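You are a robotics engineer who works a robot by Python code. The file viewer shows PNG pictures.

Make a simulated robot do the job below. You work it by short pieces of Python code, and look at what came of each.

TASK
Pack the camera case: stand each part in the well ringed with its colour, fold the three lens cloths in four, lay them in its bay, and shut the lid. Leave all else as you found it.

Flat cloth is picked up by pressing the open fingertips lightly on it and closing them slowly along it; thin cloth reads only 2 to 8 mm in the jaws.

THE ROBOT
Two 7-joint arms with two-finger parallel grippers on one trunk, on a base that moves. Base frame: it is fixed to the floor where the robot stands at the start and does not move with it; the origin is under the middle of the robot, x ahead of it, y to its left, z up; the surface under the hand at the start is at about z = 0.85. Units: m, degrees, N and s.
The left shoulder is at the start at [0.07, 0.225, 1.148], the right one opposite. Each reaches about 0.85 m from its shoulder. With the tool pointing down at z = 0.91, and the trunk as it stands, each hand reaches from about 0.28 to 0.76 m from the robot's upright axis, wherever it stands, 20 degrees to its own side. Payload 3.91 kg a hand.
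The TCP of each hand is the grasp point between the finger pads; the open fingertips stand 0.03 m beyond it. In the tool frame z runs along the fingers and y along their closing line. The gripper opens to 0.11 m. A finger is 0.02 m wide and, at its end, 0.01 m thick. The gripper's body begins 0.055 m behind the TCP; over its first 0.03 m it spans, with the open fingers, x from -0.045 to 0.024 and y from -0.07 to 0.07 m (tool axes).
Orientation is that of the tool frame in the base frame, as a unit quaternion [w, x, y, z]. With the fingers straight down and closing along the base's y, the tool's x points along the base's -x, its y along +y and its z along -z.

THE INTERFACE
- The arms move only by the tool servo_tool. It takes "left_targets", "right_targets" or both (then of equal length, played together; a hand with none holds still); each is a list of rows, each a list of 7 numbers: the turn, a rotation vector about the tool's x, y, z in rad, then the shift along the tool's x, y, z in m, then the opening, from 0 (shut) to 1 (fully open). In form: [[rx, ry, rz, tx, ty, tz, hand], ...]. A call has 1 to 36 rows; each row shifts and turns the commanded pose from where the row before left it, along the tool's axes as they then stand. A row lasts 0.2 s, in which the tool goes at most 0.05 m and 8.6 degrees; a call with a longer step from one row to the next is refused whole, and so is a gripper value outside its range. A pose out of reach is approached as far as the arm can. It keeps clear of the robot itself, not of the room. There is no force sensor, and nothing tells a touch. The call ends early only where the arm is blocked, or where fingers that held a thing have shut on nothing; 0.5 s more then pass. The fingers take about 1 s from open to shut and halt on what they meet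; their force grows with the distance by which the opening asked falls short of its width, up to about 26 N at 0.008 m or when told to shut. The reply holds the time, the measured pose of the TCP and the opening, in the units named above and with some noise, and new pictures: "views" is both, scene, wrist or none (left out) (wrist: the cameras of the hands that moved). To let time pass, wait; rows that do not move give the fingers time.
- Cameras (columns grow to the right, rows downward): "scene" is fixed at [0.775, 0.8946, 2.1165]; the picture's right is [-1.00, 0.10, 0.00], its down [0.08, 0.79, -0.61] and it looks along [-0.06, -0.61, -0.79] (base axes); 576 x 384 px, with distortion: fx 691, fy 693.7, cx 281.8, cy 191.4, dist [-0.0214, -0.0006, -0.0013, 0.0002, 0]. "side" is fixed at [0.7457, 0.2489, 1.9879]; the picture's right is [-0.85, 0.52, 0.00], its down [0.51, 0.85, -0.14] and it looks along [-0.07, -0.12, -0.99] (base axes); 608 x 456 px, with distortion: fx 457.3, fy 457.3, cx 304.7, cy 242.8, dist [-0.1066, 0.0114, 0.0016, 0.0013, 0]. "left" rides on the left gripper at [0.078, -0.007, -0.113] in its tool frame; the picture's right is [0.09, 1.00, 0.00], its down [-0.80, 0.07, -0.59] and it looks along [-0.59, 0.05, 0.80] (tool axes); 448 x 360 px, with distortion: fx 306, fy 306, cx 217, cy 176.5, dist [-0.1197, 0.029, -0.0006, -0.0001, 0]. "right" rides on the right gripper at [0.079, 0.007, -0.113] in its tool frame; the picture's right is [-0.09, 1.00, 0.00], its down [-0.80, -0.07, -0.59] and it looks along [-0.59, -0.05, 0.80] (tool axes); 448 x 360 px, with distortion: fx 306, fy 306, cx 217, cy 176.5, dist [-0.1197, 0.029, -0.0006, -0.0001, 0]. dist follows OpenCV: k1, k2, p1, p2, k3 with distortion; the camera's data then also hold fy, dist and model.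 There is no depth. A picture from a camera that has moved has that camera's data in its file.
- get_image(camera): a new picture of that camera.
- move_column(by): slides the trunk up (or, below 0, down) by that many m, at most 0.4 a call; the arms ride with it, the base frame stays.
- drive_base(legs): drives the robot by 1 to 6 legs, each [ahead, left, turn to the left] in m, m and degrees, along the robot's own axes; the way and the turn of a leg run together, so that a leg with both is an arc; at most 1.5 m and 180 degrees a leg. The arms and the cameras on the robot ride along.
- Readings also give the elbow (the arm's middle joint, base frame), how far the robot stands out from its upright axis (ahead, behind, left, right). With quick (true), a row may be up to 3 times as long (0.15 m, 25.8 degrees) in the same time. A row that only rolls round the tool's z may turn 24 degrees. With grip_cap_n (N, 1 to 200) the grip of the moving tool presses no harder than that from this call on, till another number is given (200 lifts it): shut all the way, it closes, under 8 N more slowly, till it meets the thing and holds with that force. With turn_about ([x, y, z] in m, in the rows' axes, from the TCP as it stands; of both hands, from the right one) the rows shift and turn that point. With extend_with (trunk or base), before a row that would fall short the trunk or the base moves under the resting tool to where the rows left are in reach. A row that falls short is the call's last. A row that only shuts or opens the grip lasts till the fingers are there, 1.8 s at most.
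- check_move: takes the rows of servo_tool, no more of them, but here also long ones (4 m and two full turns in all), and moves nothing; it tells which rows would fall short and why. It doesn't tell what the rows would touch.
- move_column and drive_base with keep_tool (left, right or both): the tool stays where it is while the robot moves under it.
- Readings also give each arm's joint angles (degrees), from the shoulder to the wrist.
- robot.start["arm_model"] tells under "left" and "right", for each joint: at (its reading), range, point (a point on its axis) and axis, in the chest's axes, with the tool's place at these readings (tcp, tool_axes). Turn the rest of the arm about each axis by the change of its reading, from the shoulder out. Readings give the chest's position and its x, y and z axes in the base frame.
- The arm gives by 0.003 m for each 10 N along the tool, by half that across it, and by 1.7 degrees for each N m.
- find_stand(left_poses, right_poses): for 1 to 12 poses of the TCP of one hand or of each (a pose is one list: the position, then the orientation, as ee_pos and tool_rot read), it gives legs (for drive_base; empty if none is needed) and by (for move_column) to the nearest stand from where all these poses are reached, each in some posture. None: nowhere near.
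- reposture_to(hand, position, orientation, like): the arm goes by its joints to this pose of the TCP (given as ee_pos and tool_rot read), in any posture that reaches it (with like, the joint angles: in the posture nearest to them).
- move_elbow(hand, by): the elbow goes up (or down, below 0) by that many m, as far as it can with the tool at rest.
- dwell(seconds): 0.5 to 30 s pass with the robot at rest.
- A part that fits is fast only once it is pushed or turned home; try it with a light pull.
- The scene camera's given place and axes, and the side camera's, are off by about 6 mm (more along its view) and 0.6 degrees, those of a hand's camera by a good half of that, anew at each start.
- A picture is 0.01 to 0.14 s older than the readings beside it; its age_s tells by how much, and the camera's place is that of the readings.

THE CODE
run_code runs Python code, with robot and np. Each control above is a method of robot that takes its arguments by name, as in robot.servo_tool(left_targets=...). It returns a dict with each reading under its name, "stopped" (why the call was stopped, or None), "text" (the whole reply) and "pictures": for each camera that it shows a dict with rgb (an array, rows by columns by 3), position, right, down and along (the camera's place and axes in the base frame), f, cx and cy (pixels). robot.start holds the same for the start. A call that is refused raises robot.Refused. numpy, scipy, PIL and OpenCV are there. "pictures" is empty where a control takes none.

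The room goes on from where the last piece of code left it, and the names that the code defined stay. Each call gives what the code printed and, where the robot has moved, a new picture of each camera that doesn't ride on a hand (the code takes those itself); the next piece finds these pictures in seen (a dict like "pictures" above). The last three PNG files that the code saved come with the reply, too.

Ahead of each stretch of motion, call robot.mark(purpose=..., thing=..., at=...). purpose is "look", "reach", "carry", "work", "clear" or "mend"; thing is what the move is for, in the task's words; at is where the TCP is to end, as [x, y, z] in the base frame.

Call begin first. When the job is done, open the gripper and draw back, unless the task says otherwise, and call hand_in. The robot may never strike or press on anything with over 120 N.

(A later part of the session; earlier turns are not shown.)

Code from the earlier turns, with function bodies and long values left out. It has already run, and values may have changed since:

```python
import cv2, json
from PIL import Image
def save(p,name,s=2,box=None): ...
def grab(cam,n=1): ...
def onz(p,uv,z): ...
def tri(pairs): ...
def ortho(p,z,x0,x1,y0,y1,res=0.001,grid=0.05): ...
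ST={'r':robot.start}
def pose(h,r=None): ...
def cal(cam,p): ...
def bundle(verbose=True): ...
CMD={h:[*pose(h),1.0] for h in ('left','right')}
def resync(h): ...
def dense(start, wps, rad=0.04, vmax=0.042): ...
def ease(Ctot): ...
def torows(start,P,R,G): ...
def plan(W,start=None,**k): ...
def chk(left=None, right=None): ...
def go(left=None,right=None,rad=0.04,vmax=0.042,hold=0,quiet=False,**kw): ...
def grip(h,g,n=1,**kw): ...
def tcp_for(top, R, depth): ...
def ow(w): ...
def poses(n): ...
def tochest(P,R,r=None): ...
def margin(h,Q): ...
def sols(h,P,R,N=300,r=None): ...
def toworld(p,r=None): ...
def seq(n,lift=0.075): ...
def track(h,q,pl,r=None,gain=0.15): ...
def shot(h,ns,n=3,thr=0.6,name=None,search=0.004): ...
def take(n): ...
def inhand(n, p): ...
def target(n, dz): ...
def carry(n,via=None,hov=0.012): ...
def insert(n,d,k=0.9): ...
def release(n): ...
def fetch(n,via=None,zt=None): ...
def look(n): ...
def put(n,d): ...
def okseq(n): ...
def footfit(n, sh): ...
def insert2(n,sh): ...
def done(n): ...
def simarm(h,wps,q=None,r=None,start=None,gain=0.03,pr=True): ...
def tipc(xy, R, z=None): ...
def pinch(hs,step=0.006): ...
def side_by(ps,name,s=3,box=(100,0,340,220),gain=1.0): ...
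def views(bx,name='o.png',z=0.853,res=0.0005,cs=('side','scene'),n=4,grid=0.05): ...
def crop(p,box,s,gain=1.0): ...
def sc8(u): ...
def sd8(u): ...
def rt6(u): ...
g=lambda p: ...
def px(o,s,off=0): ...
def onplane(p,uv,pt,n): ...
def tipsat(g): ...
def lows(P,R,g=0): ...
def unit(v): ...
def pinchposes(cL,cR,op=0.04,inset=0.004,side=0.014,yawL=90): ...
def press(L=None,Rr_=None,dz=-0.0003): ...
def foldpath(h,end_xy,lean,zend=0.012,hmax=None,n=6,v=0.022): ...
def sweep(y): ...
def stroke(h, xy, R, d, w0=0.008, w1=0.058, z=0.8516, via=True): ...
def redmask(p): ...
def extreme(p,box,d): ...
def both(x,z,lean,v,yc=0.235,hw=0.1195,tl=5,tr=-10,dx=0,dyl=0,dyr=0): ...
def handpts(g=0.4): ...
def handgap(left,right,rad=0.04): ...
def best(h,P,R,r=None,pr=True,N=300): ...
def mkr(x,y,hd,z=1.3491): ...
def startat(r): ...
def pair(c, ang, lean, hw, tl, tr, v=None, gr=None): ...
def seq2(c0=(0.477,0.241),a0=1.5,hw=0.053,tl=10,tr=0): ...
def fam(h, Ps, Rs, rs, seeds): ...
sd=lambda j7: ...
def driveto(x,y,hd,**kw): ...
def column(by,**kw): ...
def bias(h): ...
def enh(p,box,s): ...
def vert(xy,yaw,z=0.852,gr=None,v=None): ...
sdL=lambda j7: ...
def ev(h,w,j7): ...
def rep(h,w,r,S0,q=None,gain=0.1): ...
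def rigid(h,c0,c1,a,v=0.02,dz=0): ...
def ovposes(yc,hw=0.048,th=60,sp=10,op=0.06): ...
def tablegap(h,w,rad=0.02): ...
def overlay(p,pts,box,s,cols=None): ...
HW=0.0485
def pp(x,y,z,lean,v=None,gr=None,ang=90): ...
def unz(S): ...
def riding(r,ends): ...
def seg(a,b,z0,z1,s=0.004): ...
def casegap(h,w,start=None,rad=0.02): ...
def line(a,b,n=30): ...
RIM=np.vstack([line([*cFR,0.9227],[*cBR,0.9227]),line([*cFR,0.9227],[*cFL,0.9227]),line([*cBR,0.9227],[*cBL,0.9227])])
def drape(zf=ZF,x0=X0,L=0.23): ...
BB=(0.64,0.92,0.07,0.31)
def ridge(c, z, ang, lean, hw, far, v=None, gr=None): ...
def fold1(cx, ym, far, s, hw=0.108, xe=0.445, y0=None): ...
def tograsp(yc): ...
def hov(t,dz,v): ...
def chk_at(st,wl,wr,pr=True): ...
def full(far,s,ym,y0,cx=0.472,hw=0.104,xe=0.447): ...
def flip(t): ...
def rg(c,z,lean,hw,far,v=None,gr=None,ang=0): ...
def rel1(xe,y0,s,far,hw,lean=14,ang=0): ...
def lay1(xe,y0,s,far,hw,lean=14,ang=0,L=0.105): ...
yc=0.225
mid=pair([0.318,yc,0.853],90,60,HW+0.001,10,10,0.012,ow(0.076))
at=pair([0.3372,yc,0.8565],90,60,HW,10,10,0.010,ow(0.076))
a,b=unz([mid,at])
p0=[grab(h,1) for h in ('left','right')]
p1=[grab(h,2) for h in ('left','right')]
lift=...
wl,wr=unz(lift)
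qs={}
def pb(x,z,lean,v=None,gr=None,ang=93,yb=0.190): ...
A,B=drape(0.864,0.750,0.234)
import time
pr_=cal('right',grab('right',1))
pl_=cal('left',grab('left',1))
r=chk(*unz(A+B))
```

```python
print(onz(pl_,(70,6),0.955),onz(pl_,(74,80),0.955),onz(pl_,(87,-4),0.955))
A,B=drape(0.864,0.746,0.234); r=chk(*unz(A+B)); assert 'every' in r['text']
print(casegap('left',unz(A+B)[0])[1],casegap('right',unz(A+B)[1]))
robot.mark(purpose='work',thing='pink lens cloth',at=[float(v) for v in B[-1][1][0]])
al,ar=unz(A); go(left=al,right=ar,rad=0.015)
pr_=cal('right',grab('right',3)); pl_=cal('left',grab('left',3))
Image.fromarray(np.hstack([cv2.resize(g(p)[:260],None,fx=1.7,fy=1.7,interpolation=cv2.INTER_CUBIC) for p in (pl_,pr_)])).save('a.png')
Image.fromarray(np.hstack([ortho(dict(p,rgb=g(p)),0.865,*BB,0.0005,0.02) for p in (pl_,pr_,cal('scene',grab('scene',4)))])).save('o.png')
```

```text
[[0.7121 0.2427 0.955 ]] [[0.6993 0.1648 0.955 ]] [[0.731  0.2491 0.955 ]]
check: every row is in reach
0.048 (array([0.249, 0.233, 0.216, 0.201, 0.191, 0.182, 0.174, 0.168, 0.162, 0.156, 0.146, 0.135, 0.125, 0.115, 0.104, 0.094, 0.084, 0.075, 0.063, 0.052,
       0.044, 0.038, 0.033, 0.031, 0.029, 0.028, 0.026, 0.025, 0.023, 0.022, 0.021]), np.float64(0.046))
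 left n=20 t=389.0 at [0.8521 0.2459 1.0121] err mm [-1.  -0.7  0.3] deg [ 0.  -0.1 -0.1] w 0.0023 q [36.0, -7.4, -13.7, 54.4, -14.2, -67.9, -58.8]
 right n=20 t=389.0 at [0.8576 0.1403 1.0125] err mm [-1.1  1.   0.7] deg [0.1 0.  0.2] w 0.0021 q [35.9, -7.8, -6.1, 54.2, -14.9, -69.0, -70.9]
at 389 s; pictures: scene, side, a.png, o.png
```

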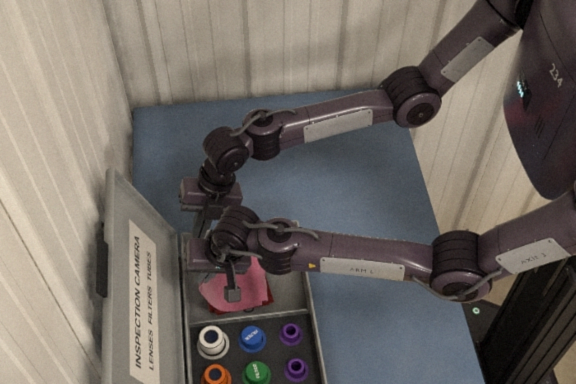

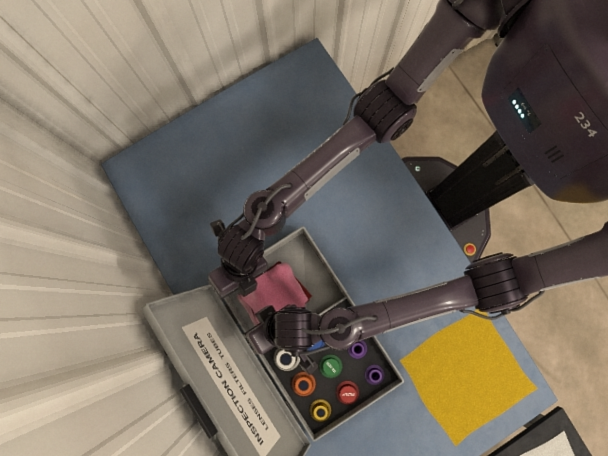

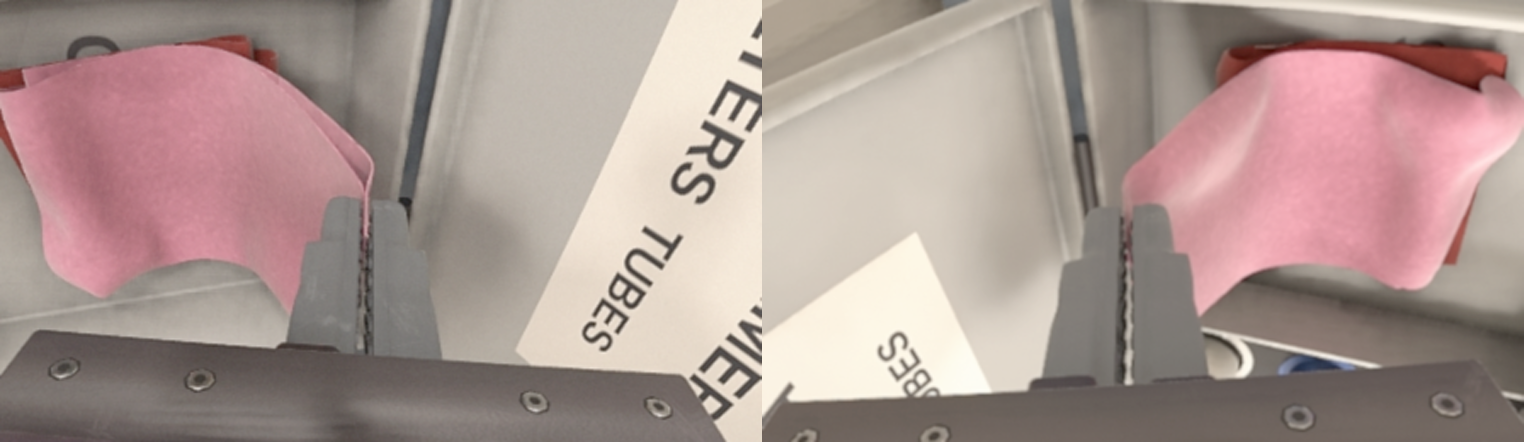

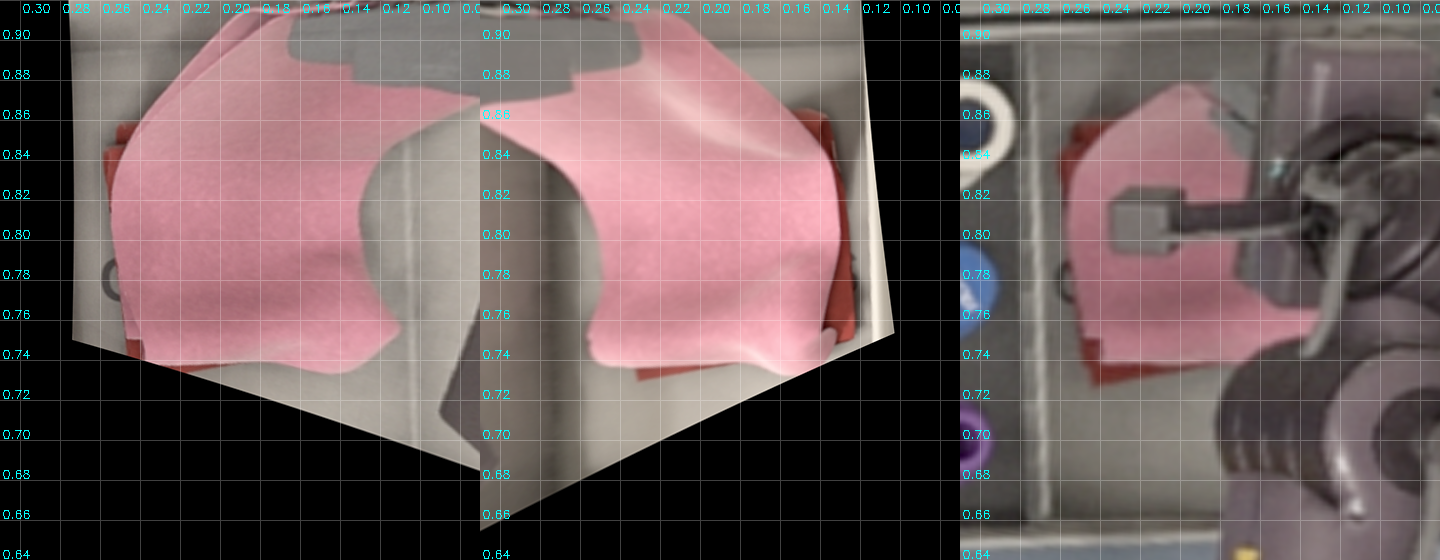

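```python
pr_=cal('right',grab('right',6)); pl_=cal('left',grab('left',6))
Image.fromarray(np.hstack([enh(pl_,(0,10,110,190),5),enh(pr_,(338,10,448,190),5)])).save('a.png')
ps=cal('side',grab('side',8)); pc=cal('scene',grab('scene',8))
Image.fromarray(np.hstack([crop(dict(rgb=g(ps)),(235,245,325,335),8),crop(dict(rgb=g(pc)),(195,235,285,325),8)])).save('b.png')
```

```text
at 389 s; pictures: a.png, b.png
```

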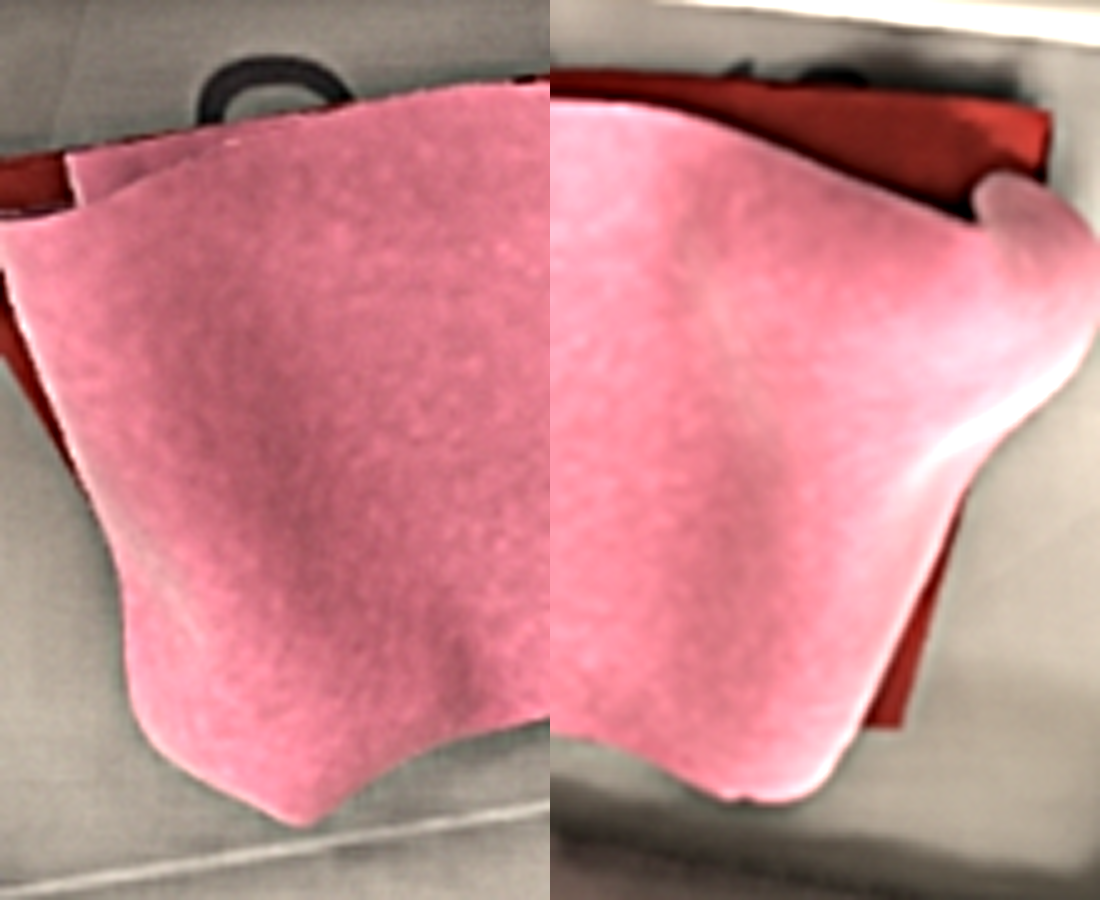

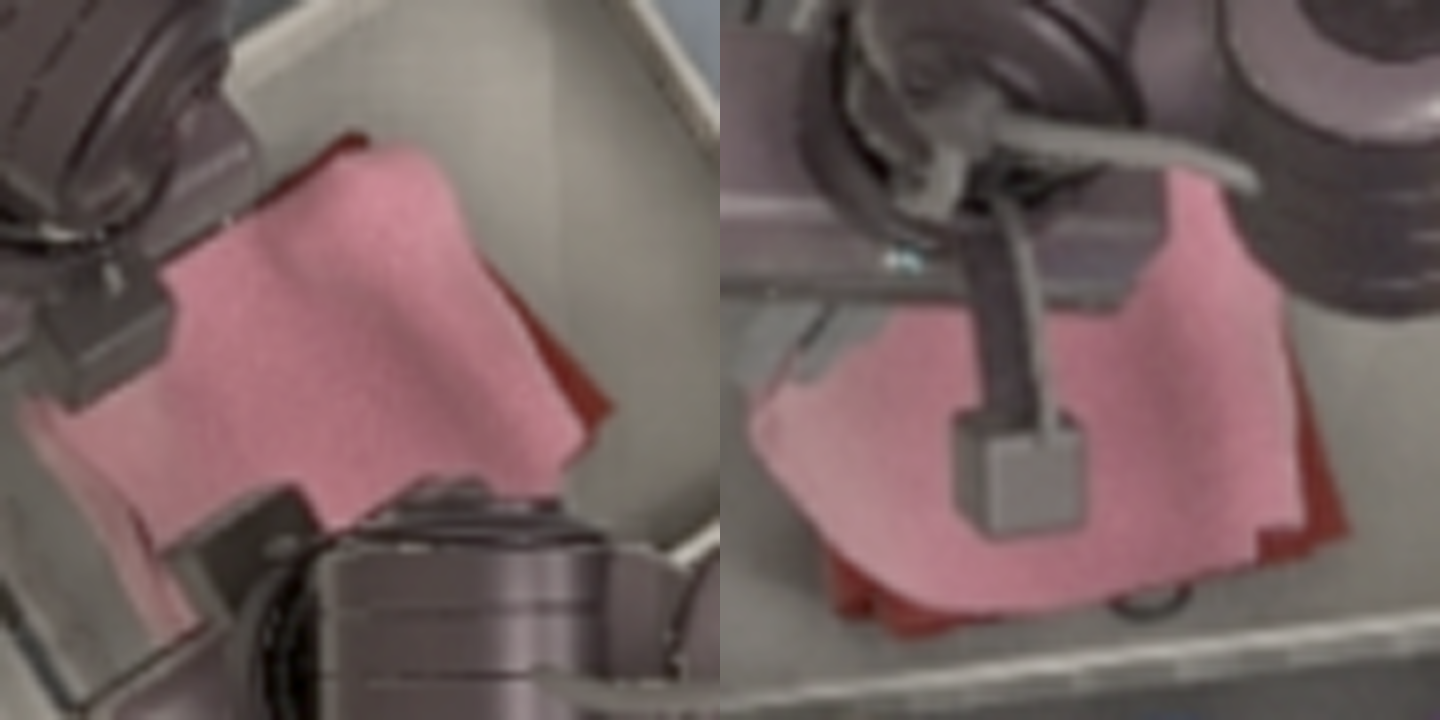

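```python
back=[pb(0.80,1.045,26,0.018),pb(0.735,1.125,28,0.018),pb(0.70,1.135,28,0.012)]
r=chk(*unz(back)); assert 'every' in r['text']
robot.mark(purpose='mend',thing='pink lens cloth',at=[float(v) for v in back[-1][1][0]])
a,b=unz(back); go(left=a,right=b,rad=0.02)
time.sleep(1.0)
pr_=cal('right',grab('right',1)); pl_=cal('left',grab('left',1)); pc=cal('scene',grab('scene',2)); ps=cal('side',grab('side',2))
Image.fromarray(np.hstack([cv2.resize(g(p)[:260],None,fx=1.7,fy=1.7,interpolation=cv2.INTER_CUBIC) for p in (pl_,pr_)])).save('a.png')
Image.fromarray(np.hstack([crop(dict(rgb=g(ps)),(235,225,345,335),6),crop(dict(rgb=g(pc)),(195,215,305,325),6)])).save('b.png')
```

```text
check: every row is in reach
 left n=15 t=395.5 at [0.6822 0.2372 1.1619] err mm [-1.1 -0.5  0.8] deg [-0.1  0.2 -0. ] w 0.0023 q [9.9, -1.5, -24.8, 115.1, -10.6, -95.4, -53.7]
 right n=15 t=395.5 at [0.6881 0.1307 1.1624] err mm [-0.9  0.3  1.3] deg [-0.1  0.1  0. ] w 0.0021 q [83.7, 40.8, -89.3, 112.8, -67.1, -27.0, 60.1]
at 396 s; pictures: scene, side, a.png, b.png
```

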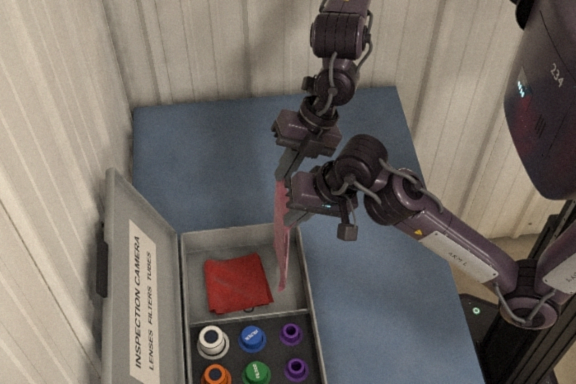

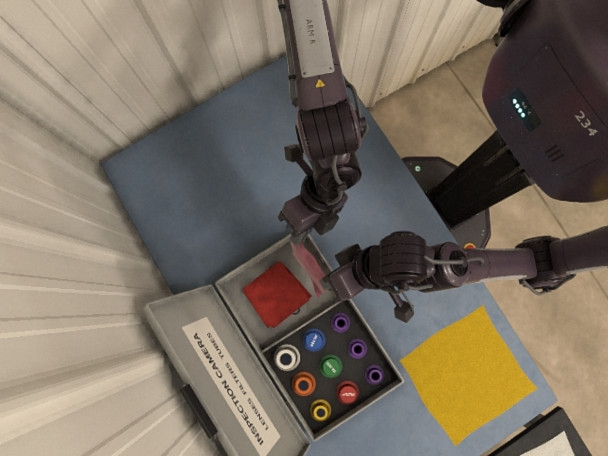

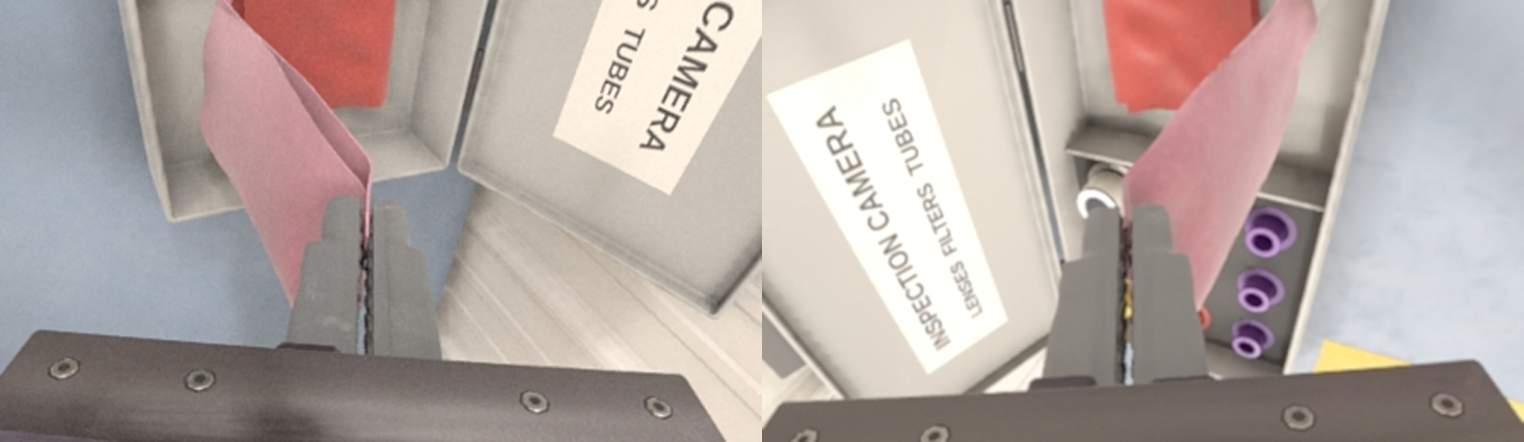

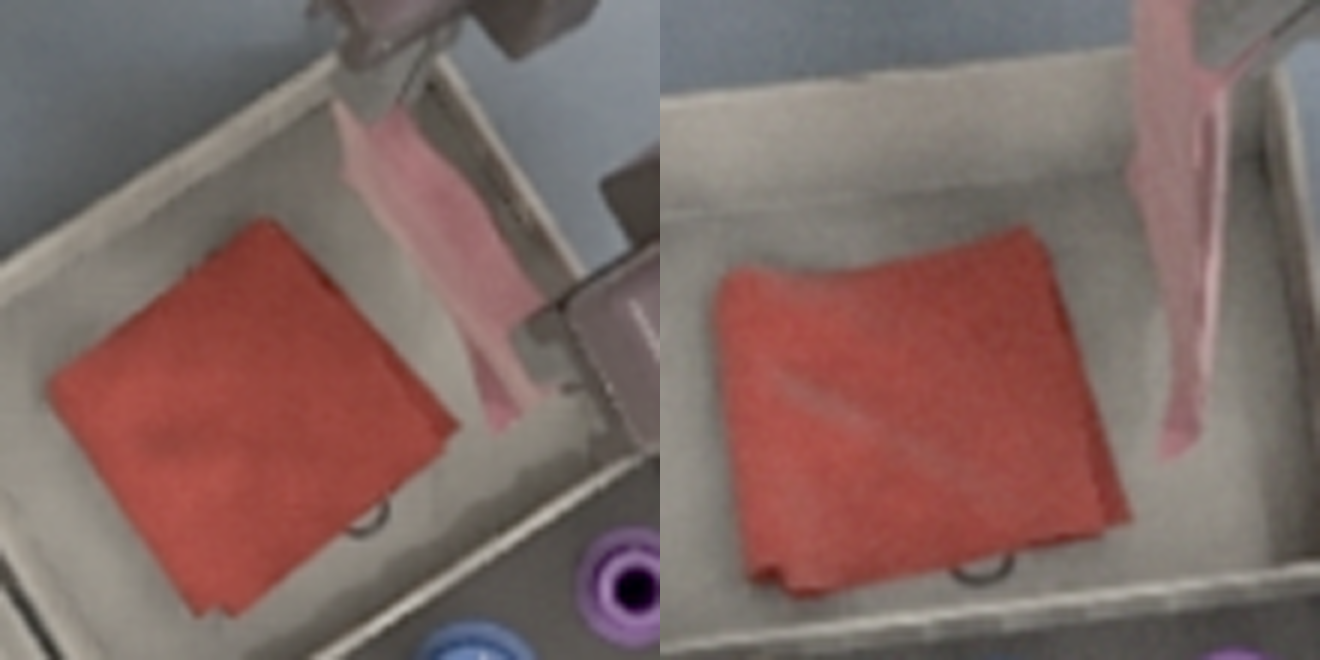

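```python
print(ST['r']['right_elbow'])
print(tri([(ps,(317.1,296.6)),(pc,(278.7,291.2))])); print(tri([(ps,(292,253.3)),(pc,(273,244.6)),(pl_,(118.5,72))]))
print(tri([(ps,(235+522/6-.4,225+415/6-.4)),(pc,(195+538/6-.4,215+430/6-.4))]))
print('tips',[pose(h)[0]+pose(h)[1][:,2]*0.03 for h in ('left','right')])
# red's height: near right corner, far right corner, near left corner of the top flap
for a_,b_ in [((262,218),(1030,228)),((48,385),(728,272)),((445,452),(1102,535)),((460,427),(1132,520))]:
    print(tri([(ps,(235+a_[0]/6-.4,225+a_[1]/6-.4)),(pc,(195+(b_[0]-660)/6-.4,215+b_[1]/6-.4))]))
```

```text
[0.489, -0.199, 1.408]
(array([0.717 , 0.2476, 0.9134]), [array([ 0.3, -0.2]), array([-0.4,  0. ])])
(array([0.7111, 0.123 , 0.8676]), [array([ 0.8, -1.4]), array([2.4, 5.1]), array([6.9, 6.4])])
(array([0.7056, 0.2474, 0.9309]), [array([ 0.2, -0.1]), array([-0.2,  0. ])])
tips [array([0.6962, 0.2327, 1.1358]), array([0.7016, 0.1366, 1.1363])]
(array([0.7527, 0.1233, 0.8632]), [array([ 0.2, -0.1]), array([-0.2,  0. ])])
(array([0.8605, 0.1386, 0.8767]), [array([ 0.5, -0.2]), array([-0.6, -0. ])])
(array([0.7377, 0.2439, 0.8574]), [array([ 0.1, -0. ]), array([-0.1,  0. ])])
(array([0.7271, 0.2383, 0.8555]), [array([ 0.1, -0.1]), array([-0.1,  0. ])])
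at 396 s; pictures: none, as the robot has not moved
```

```python
T=[pb(0.672,1.116,25,0.010),pb(0.674,1.098,23,0.008),pb(0.738,1.075,22,0.010)]
nxt=[pb(0.835,0.982,18,0.016),pb(0.79,0.935,15,0.014),pb(0.748,0.884,12,0.01)]
r=chk(*unz(T+nxt)); assert 'every' in r['text']; rep('right',unz(T+nxt)[1],ST['r'],CMD)
robot.mark(purpose='work',thing='pink lens cloth',at=[float(v) for v in nxt[-1][1][0]])
a,b=unz(T); go(left=a,right=b,rad=0.008)
pr_=cal('right',grab('right',2)); pl_=cal('left',grab('left',2)); pc=cal('scene',grab('scene',4)); ps=cal('side',grab('side',4))
Image.fromarray(np.hstack([cv2.resize(g(p)[:260],None,fx=1.7,fy=1.7,interpolation=cv2.INTER_CUBIC) for p in (pl_,pr_)])).save('a.png')
Image.fromarray(np.hstack([crop(dict(rgb=g(ps)),(235,225,345,335),6),crop(dict(rgb=g(pc)),(195,215,305,325),6)])).save('b.png')
```

```text
check: every row is in reach
   right err 0.0 margin [ 88.  39.  49.  30.  17.  88. 111.] elbow y -0.2 -0.08 chest 0.208 end [ 63.  18. -98.  58. -47. -11.  31.] wrist [0.708 0.098 1.096]
 left n=13 t=398.8 at [0.7232 0.2392 1.1033] err mm [-0.9 -0.6  0.9] deg [ 0.1 -0.4 -0. ] w 0.0023 q [12.9, -5.5, -19.3, 100.5, -11.5, -89.9, -57.6]
 right n=13 t=398.8 at [0.7283 0.1332 1.1029] err mm [-1.5  0.7  0.5] deg [ 0.  -0.2  0. ] w 0.0021 q [78.5, 35.0, -91.0, 96.6, -61.5, -22.7, 49.7]
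at 399 s; pictures: scene, side, a.png, b.png
```

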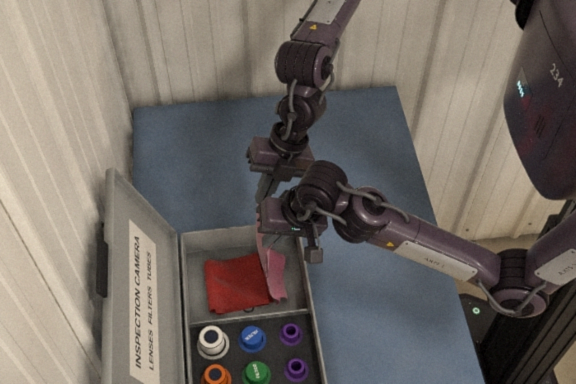

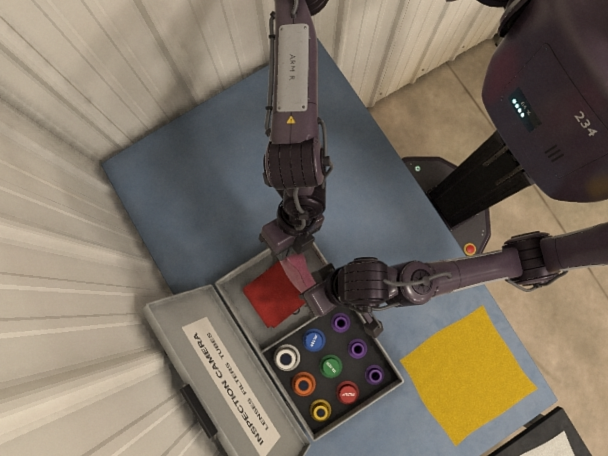

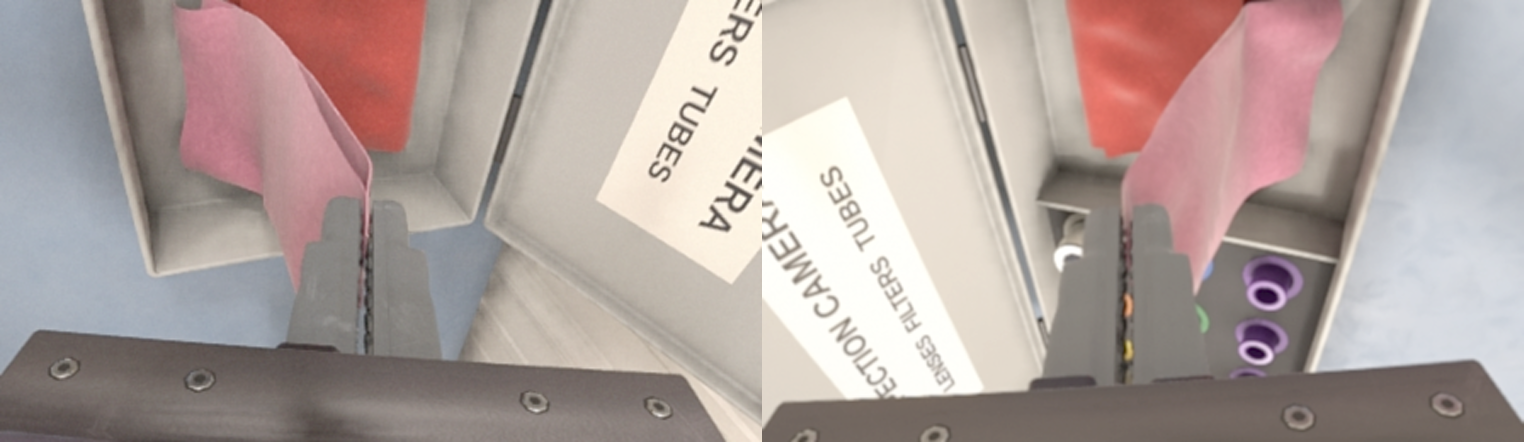

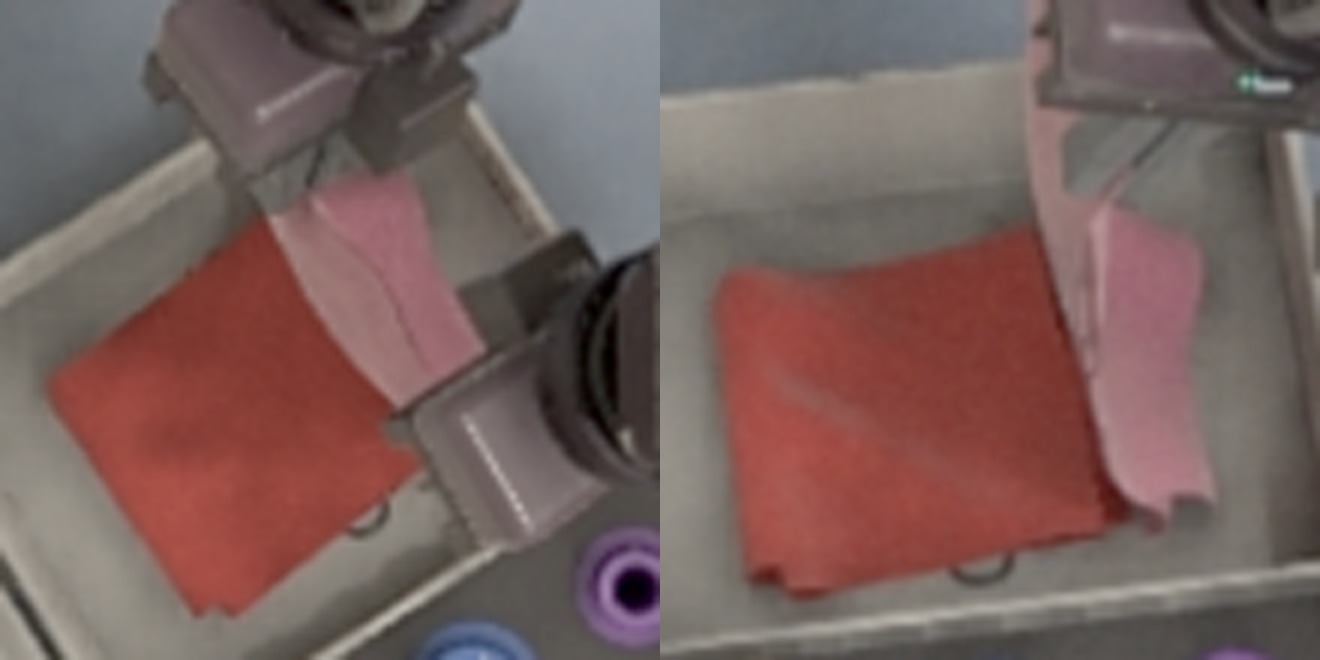

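```python
T=[pb(0.762,1.070,22,0.012),pb(0.846,0.980,18,0.016)]
r=chk(*unz(T)); assert 'every' in r['text']
a,b=unz(T); go(left=a,right=b,rad=0.012)
pr_=cal('right',grab('right',3)); pl_=cal('left',grab('left',3)); pc=cal('scene',grab('scene',4)); ps=cal('side',grab('side',4))
Image.fromarray(np.hstack([cv2.resize(g(p)[:260],None,fx=1.7,fy=1.7,interpolation=cv2.INTER_CUBIC) for p in (pl_,pr_)])).save('a.png')
Image.fromarray(np.hstack([ortho(dict(p,rgb=g(p)),0.86,*BB,0.0005,0.02) for p in (ps,pr_,pc)])).save('o.png')
```

```text
check: every row is in reach
 left n=11 t=401.6 at [0.8331 0.2457 1.0088] err mm [-1.   0.1  0.7] deg [ 0.1 -0.1 -0.1] w 0.0023 q [32.1, -8.3, -12.6, 59.5, -11.9, -71.6, -61.7]
 right n=11 t=401.6 at [0.8389 0.1397 1.0095] err mm [-0.8  1.4  1.4] deg [0.  0.1 0.1] w 0.0021 q [73.5, 13.5, -95.7, 49.8, -51.5, -7.0, 28.9]
at 402 s; pictures: scene, side, a.png, o.png
```

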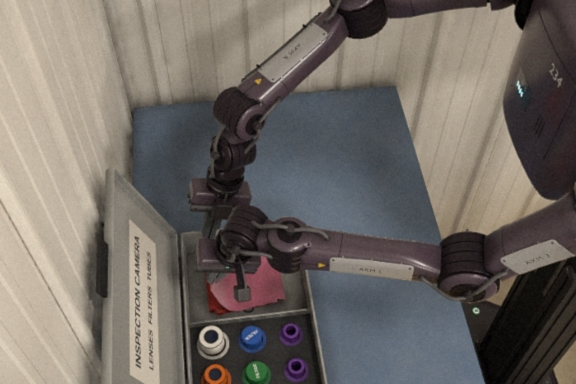

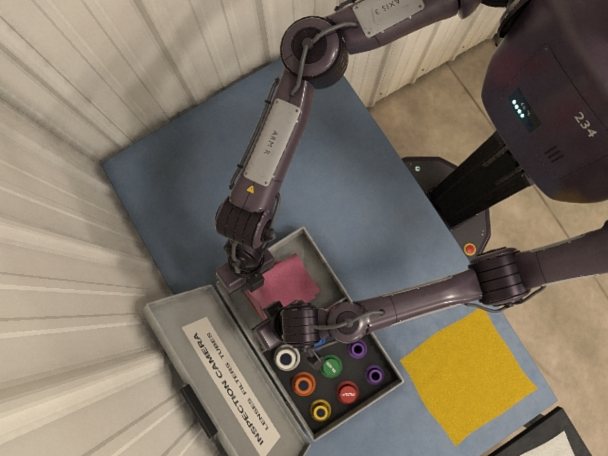

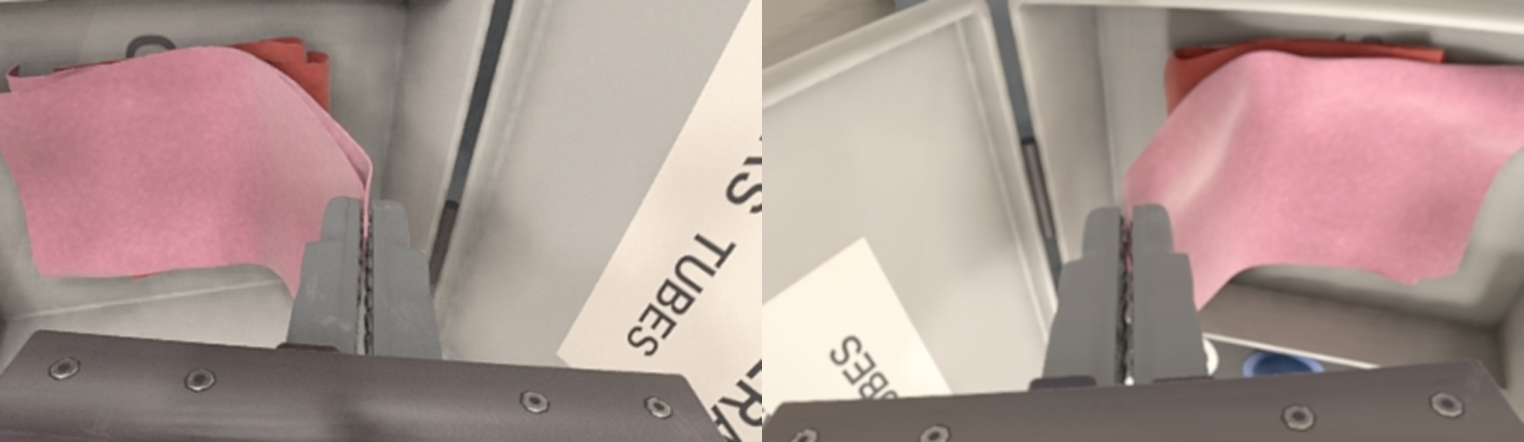

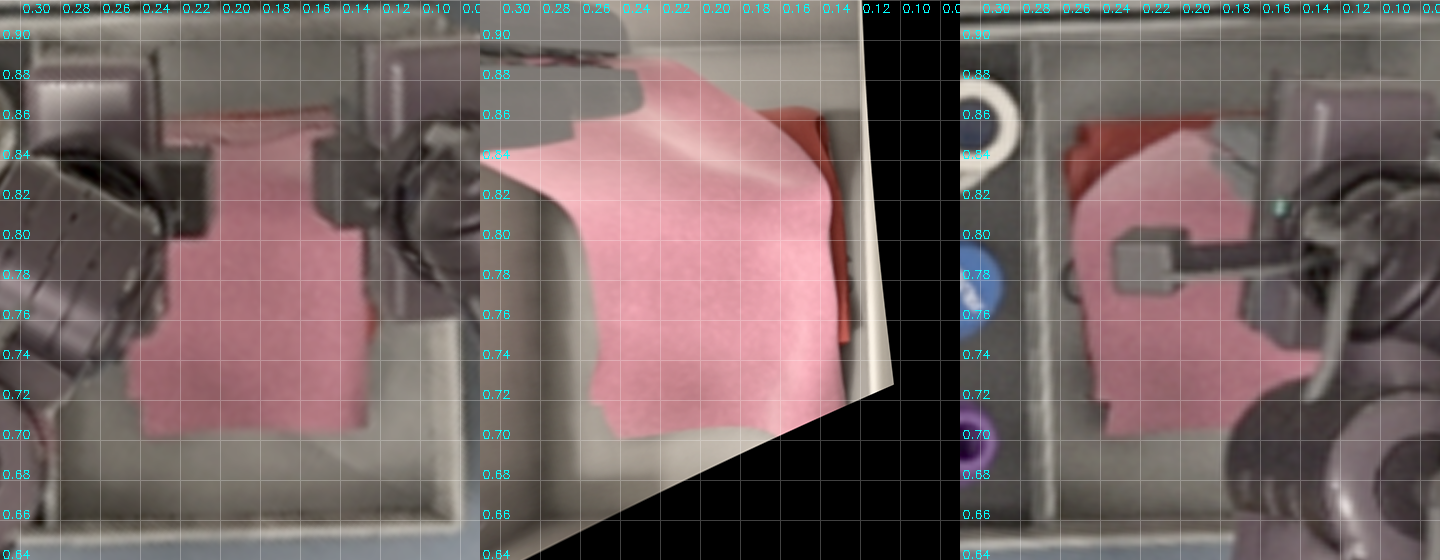

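```python
pl_=cal('left',grab('left',8)); pr_=cal('right',grab('right',8)); pc=cal('scene',grab('scene',12)); ps=cal('side',grab('side',12))
Image.fromarray(np.hstack([enh(pl_,(0,20,70,80),10),enh(pr_,(368,125,438,185),10)])).save('a.png')
Image.fromarray(np.hstack([enh(pc,(255,280,300,320),15),enh(ps,(290,270,335,310),15)])).save('b.png')
```

```text
at 402 s; pictures: a.png, b.png
```

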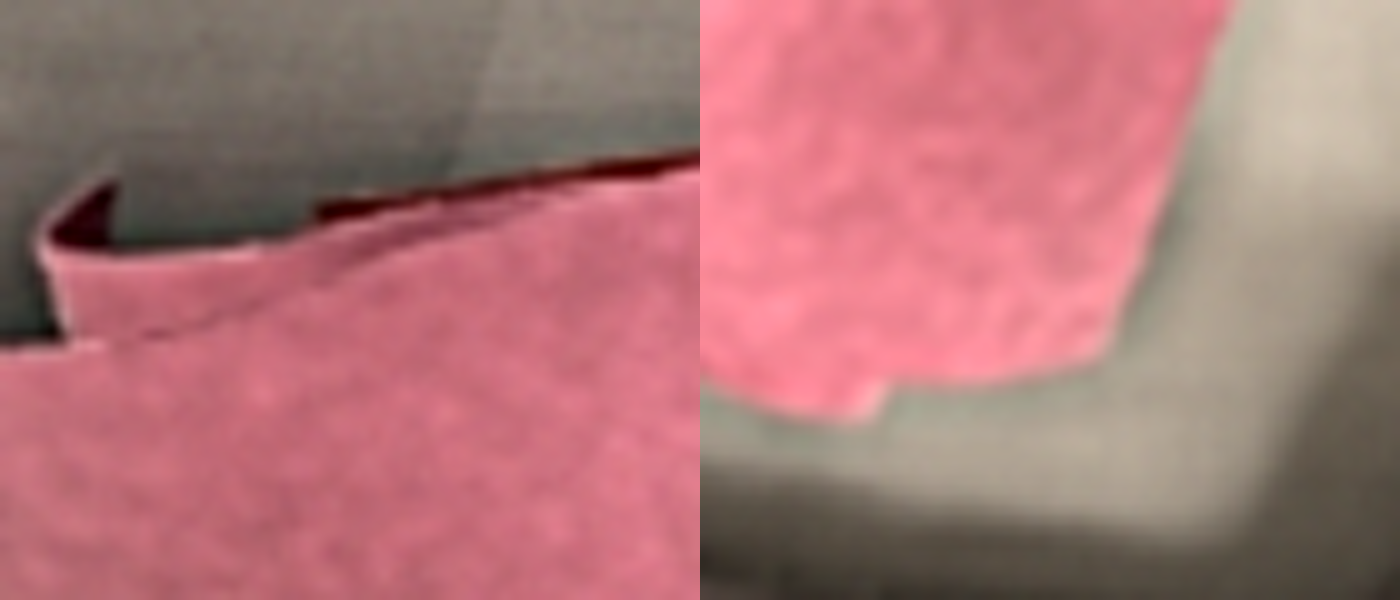

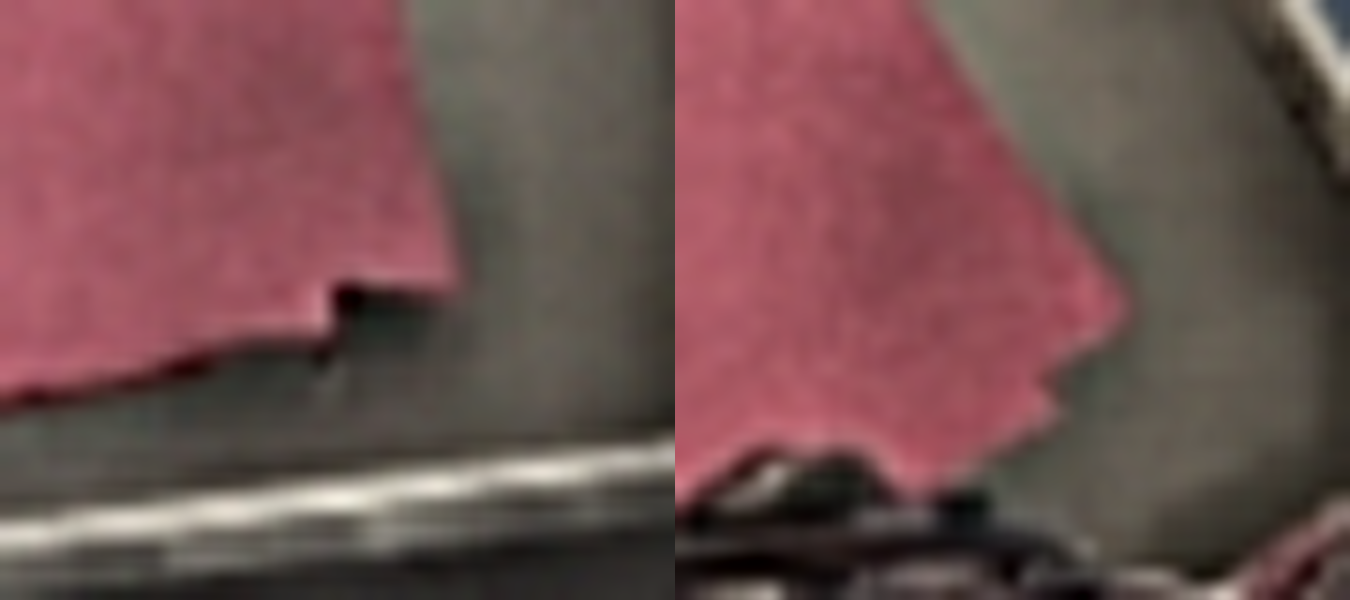

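```python
T=[pb(0.80,1.035,21,0.016),pb(0.79,1.068,22,0.010)]
r=chk(*unz(T)); assert 'every' in r['text']
robot.mark(purpose='mend',thing='pink lens cloth',at=[float(v) for v in T[-1][1][0]])
a,b=unz(T); go(left=a,right=b,rad=0.012)
pr_=cal('right',grab('right',3)); pl_=cal('left',grab('left',3)); pc=cal('scene',grab('scene',8)); ps=cal('side',grab('side',8))
Image.fromarray(np.hstack([cv2.resize(g(p)[:260],None,fx=1.7,fy=1.7,interpolation=cv2.INTER_CUBIC) for p in (pl_,pr_)])).save('a.png')
Image.fromarray(np.hstack([enh(pc,(225,255,305,325),9),enh(ps,(260,245,340,315),9)])).save('b.png')
```

```text
check: every row is in reach
 left n=9 t=404.0 at [0.7756 0.2425 1.0961] err mm [-0.5 -0.   0.7] deg [ 0.2  0.3 -0.1] w 0.0023 q [21.4, -7.7, -15.2, 88.1, -13.7, -86.7, -58.5]
 right n=9 t=404.0 at [0.7812 0.1353 1.0969] err mm [-0.6  0.   1.5] deg [ 0.   0.1 -0.1] w 0.0021 q [79.8, 29.2, -92.2, 82.9, -58.9, -17.5, 43.2]
at 404 s; pictures: scene, side, a.png, b.png
```

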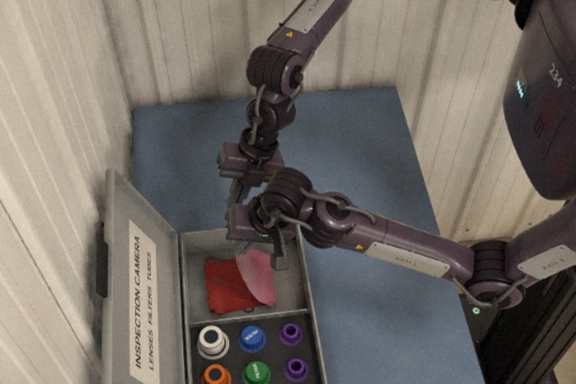

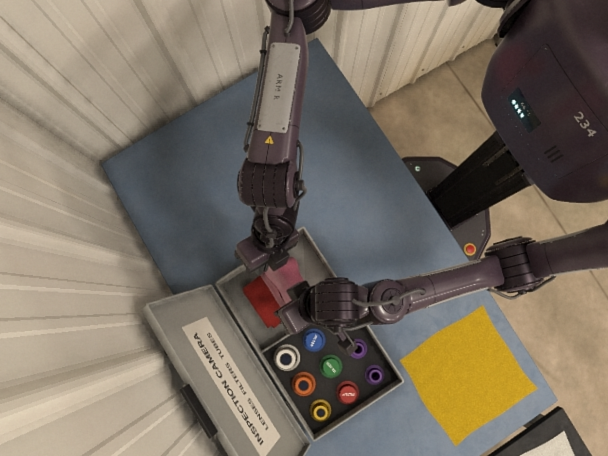

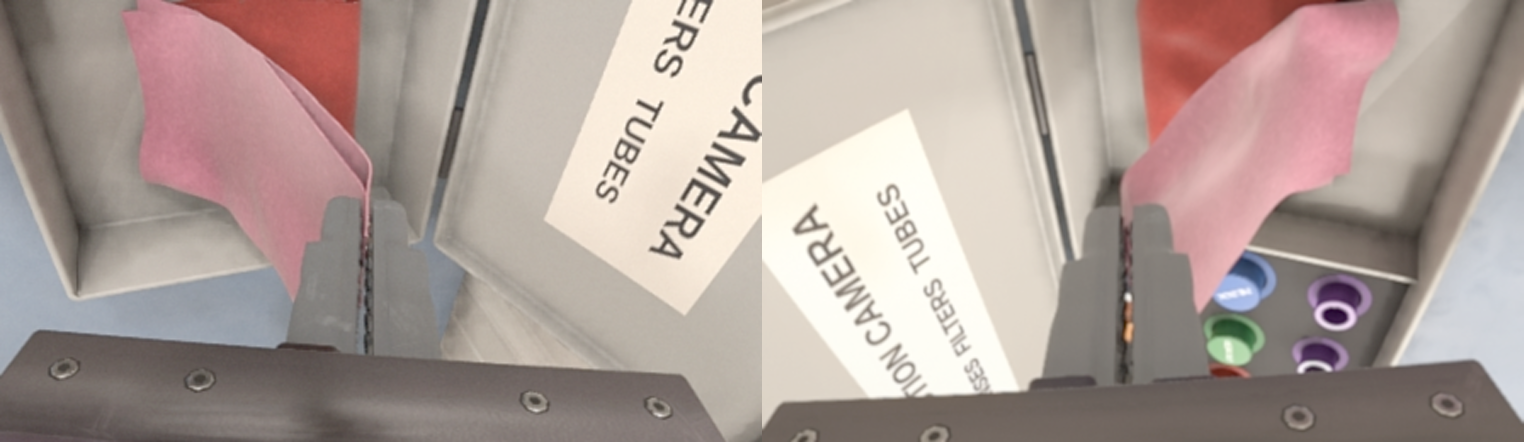

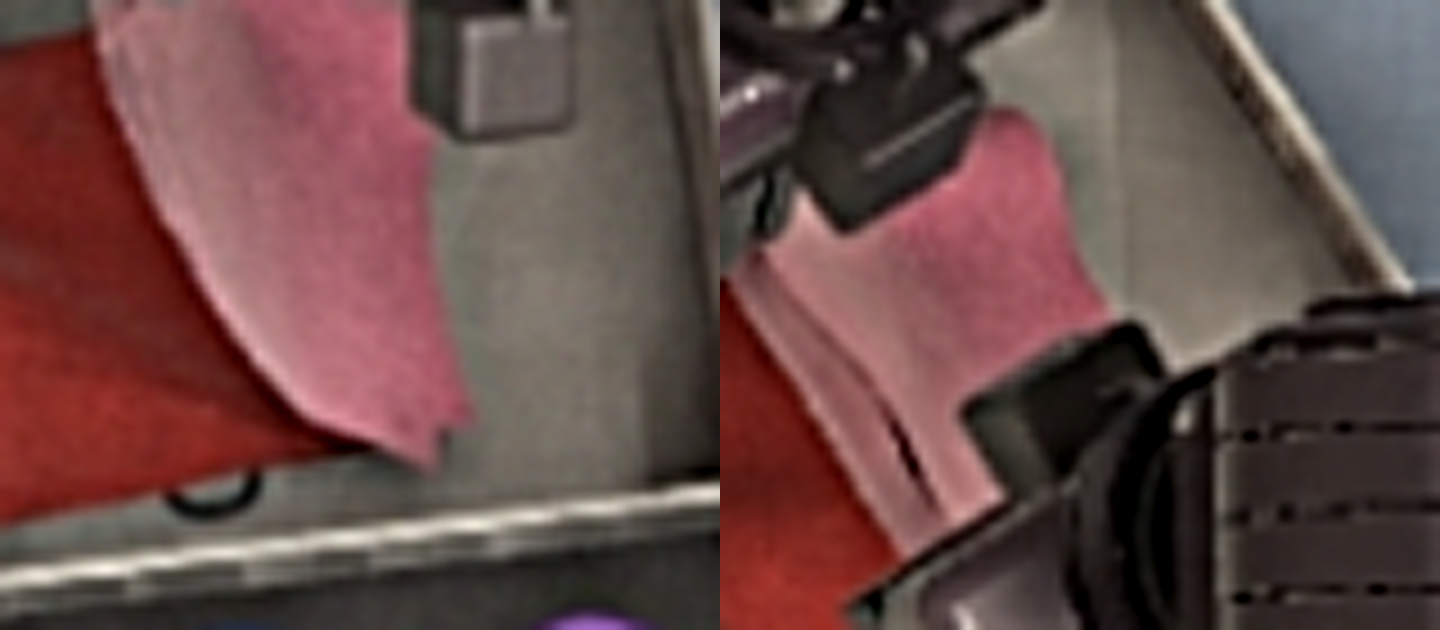

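```python
T=[pb(0.853,0.985,18,0.016)]
r=chk(*unz(T)); assert 'every' in r['text']
robot.mark(purpose='work',thing='pink lens cloth',at=[0.74,0.135,0.915])
a,b=unz(T); go(left=a,right=b,rad=0.012)
pr_=cal('right',grab('right',3)); pl_=cal('left',grab('left',3)); pc=cal('scene',grab('scene',4)); ps=cal('side',grab('side',4))
Image.fromarray(np.hstack([cv2.resize(g(p)[:260],None,fx=1.7,fy=1.7,interpolation=cv2.INTER_CUBIC) for p in (pl_,pr_)])).save('a.png')
Image.fromarray(np.hstack([ortho(dict(p,rgb=g(p)),0.86,*BB,0.0005,0.02) for p in (ps,pl_,pc)])).save('o.png')
```

```text
check: every row is in reach
 left n=8 t=406.2 at [0.8405 0.2458 1.0137] err mm [-0.6 -0.1  0.6] deg [ 0.  -0.2 -0.2] w 0.0023 q [33.9, -8.3, -12.3, 57.9, -13.0, -71.6, -60.8]
 right n=8 t=406.2 at [0.8468 0.1393 1.0142] err mm [0.1 0.6 1.1] deg [-0.1 -0.2  0.1] w 0.0021 q [74.2, 12.3, -95.8, 47.4, -51.9, -5.9, 28.2]
at 406 s; pictures: scene, side, a.png, o.png
```

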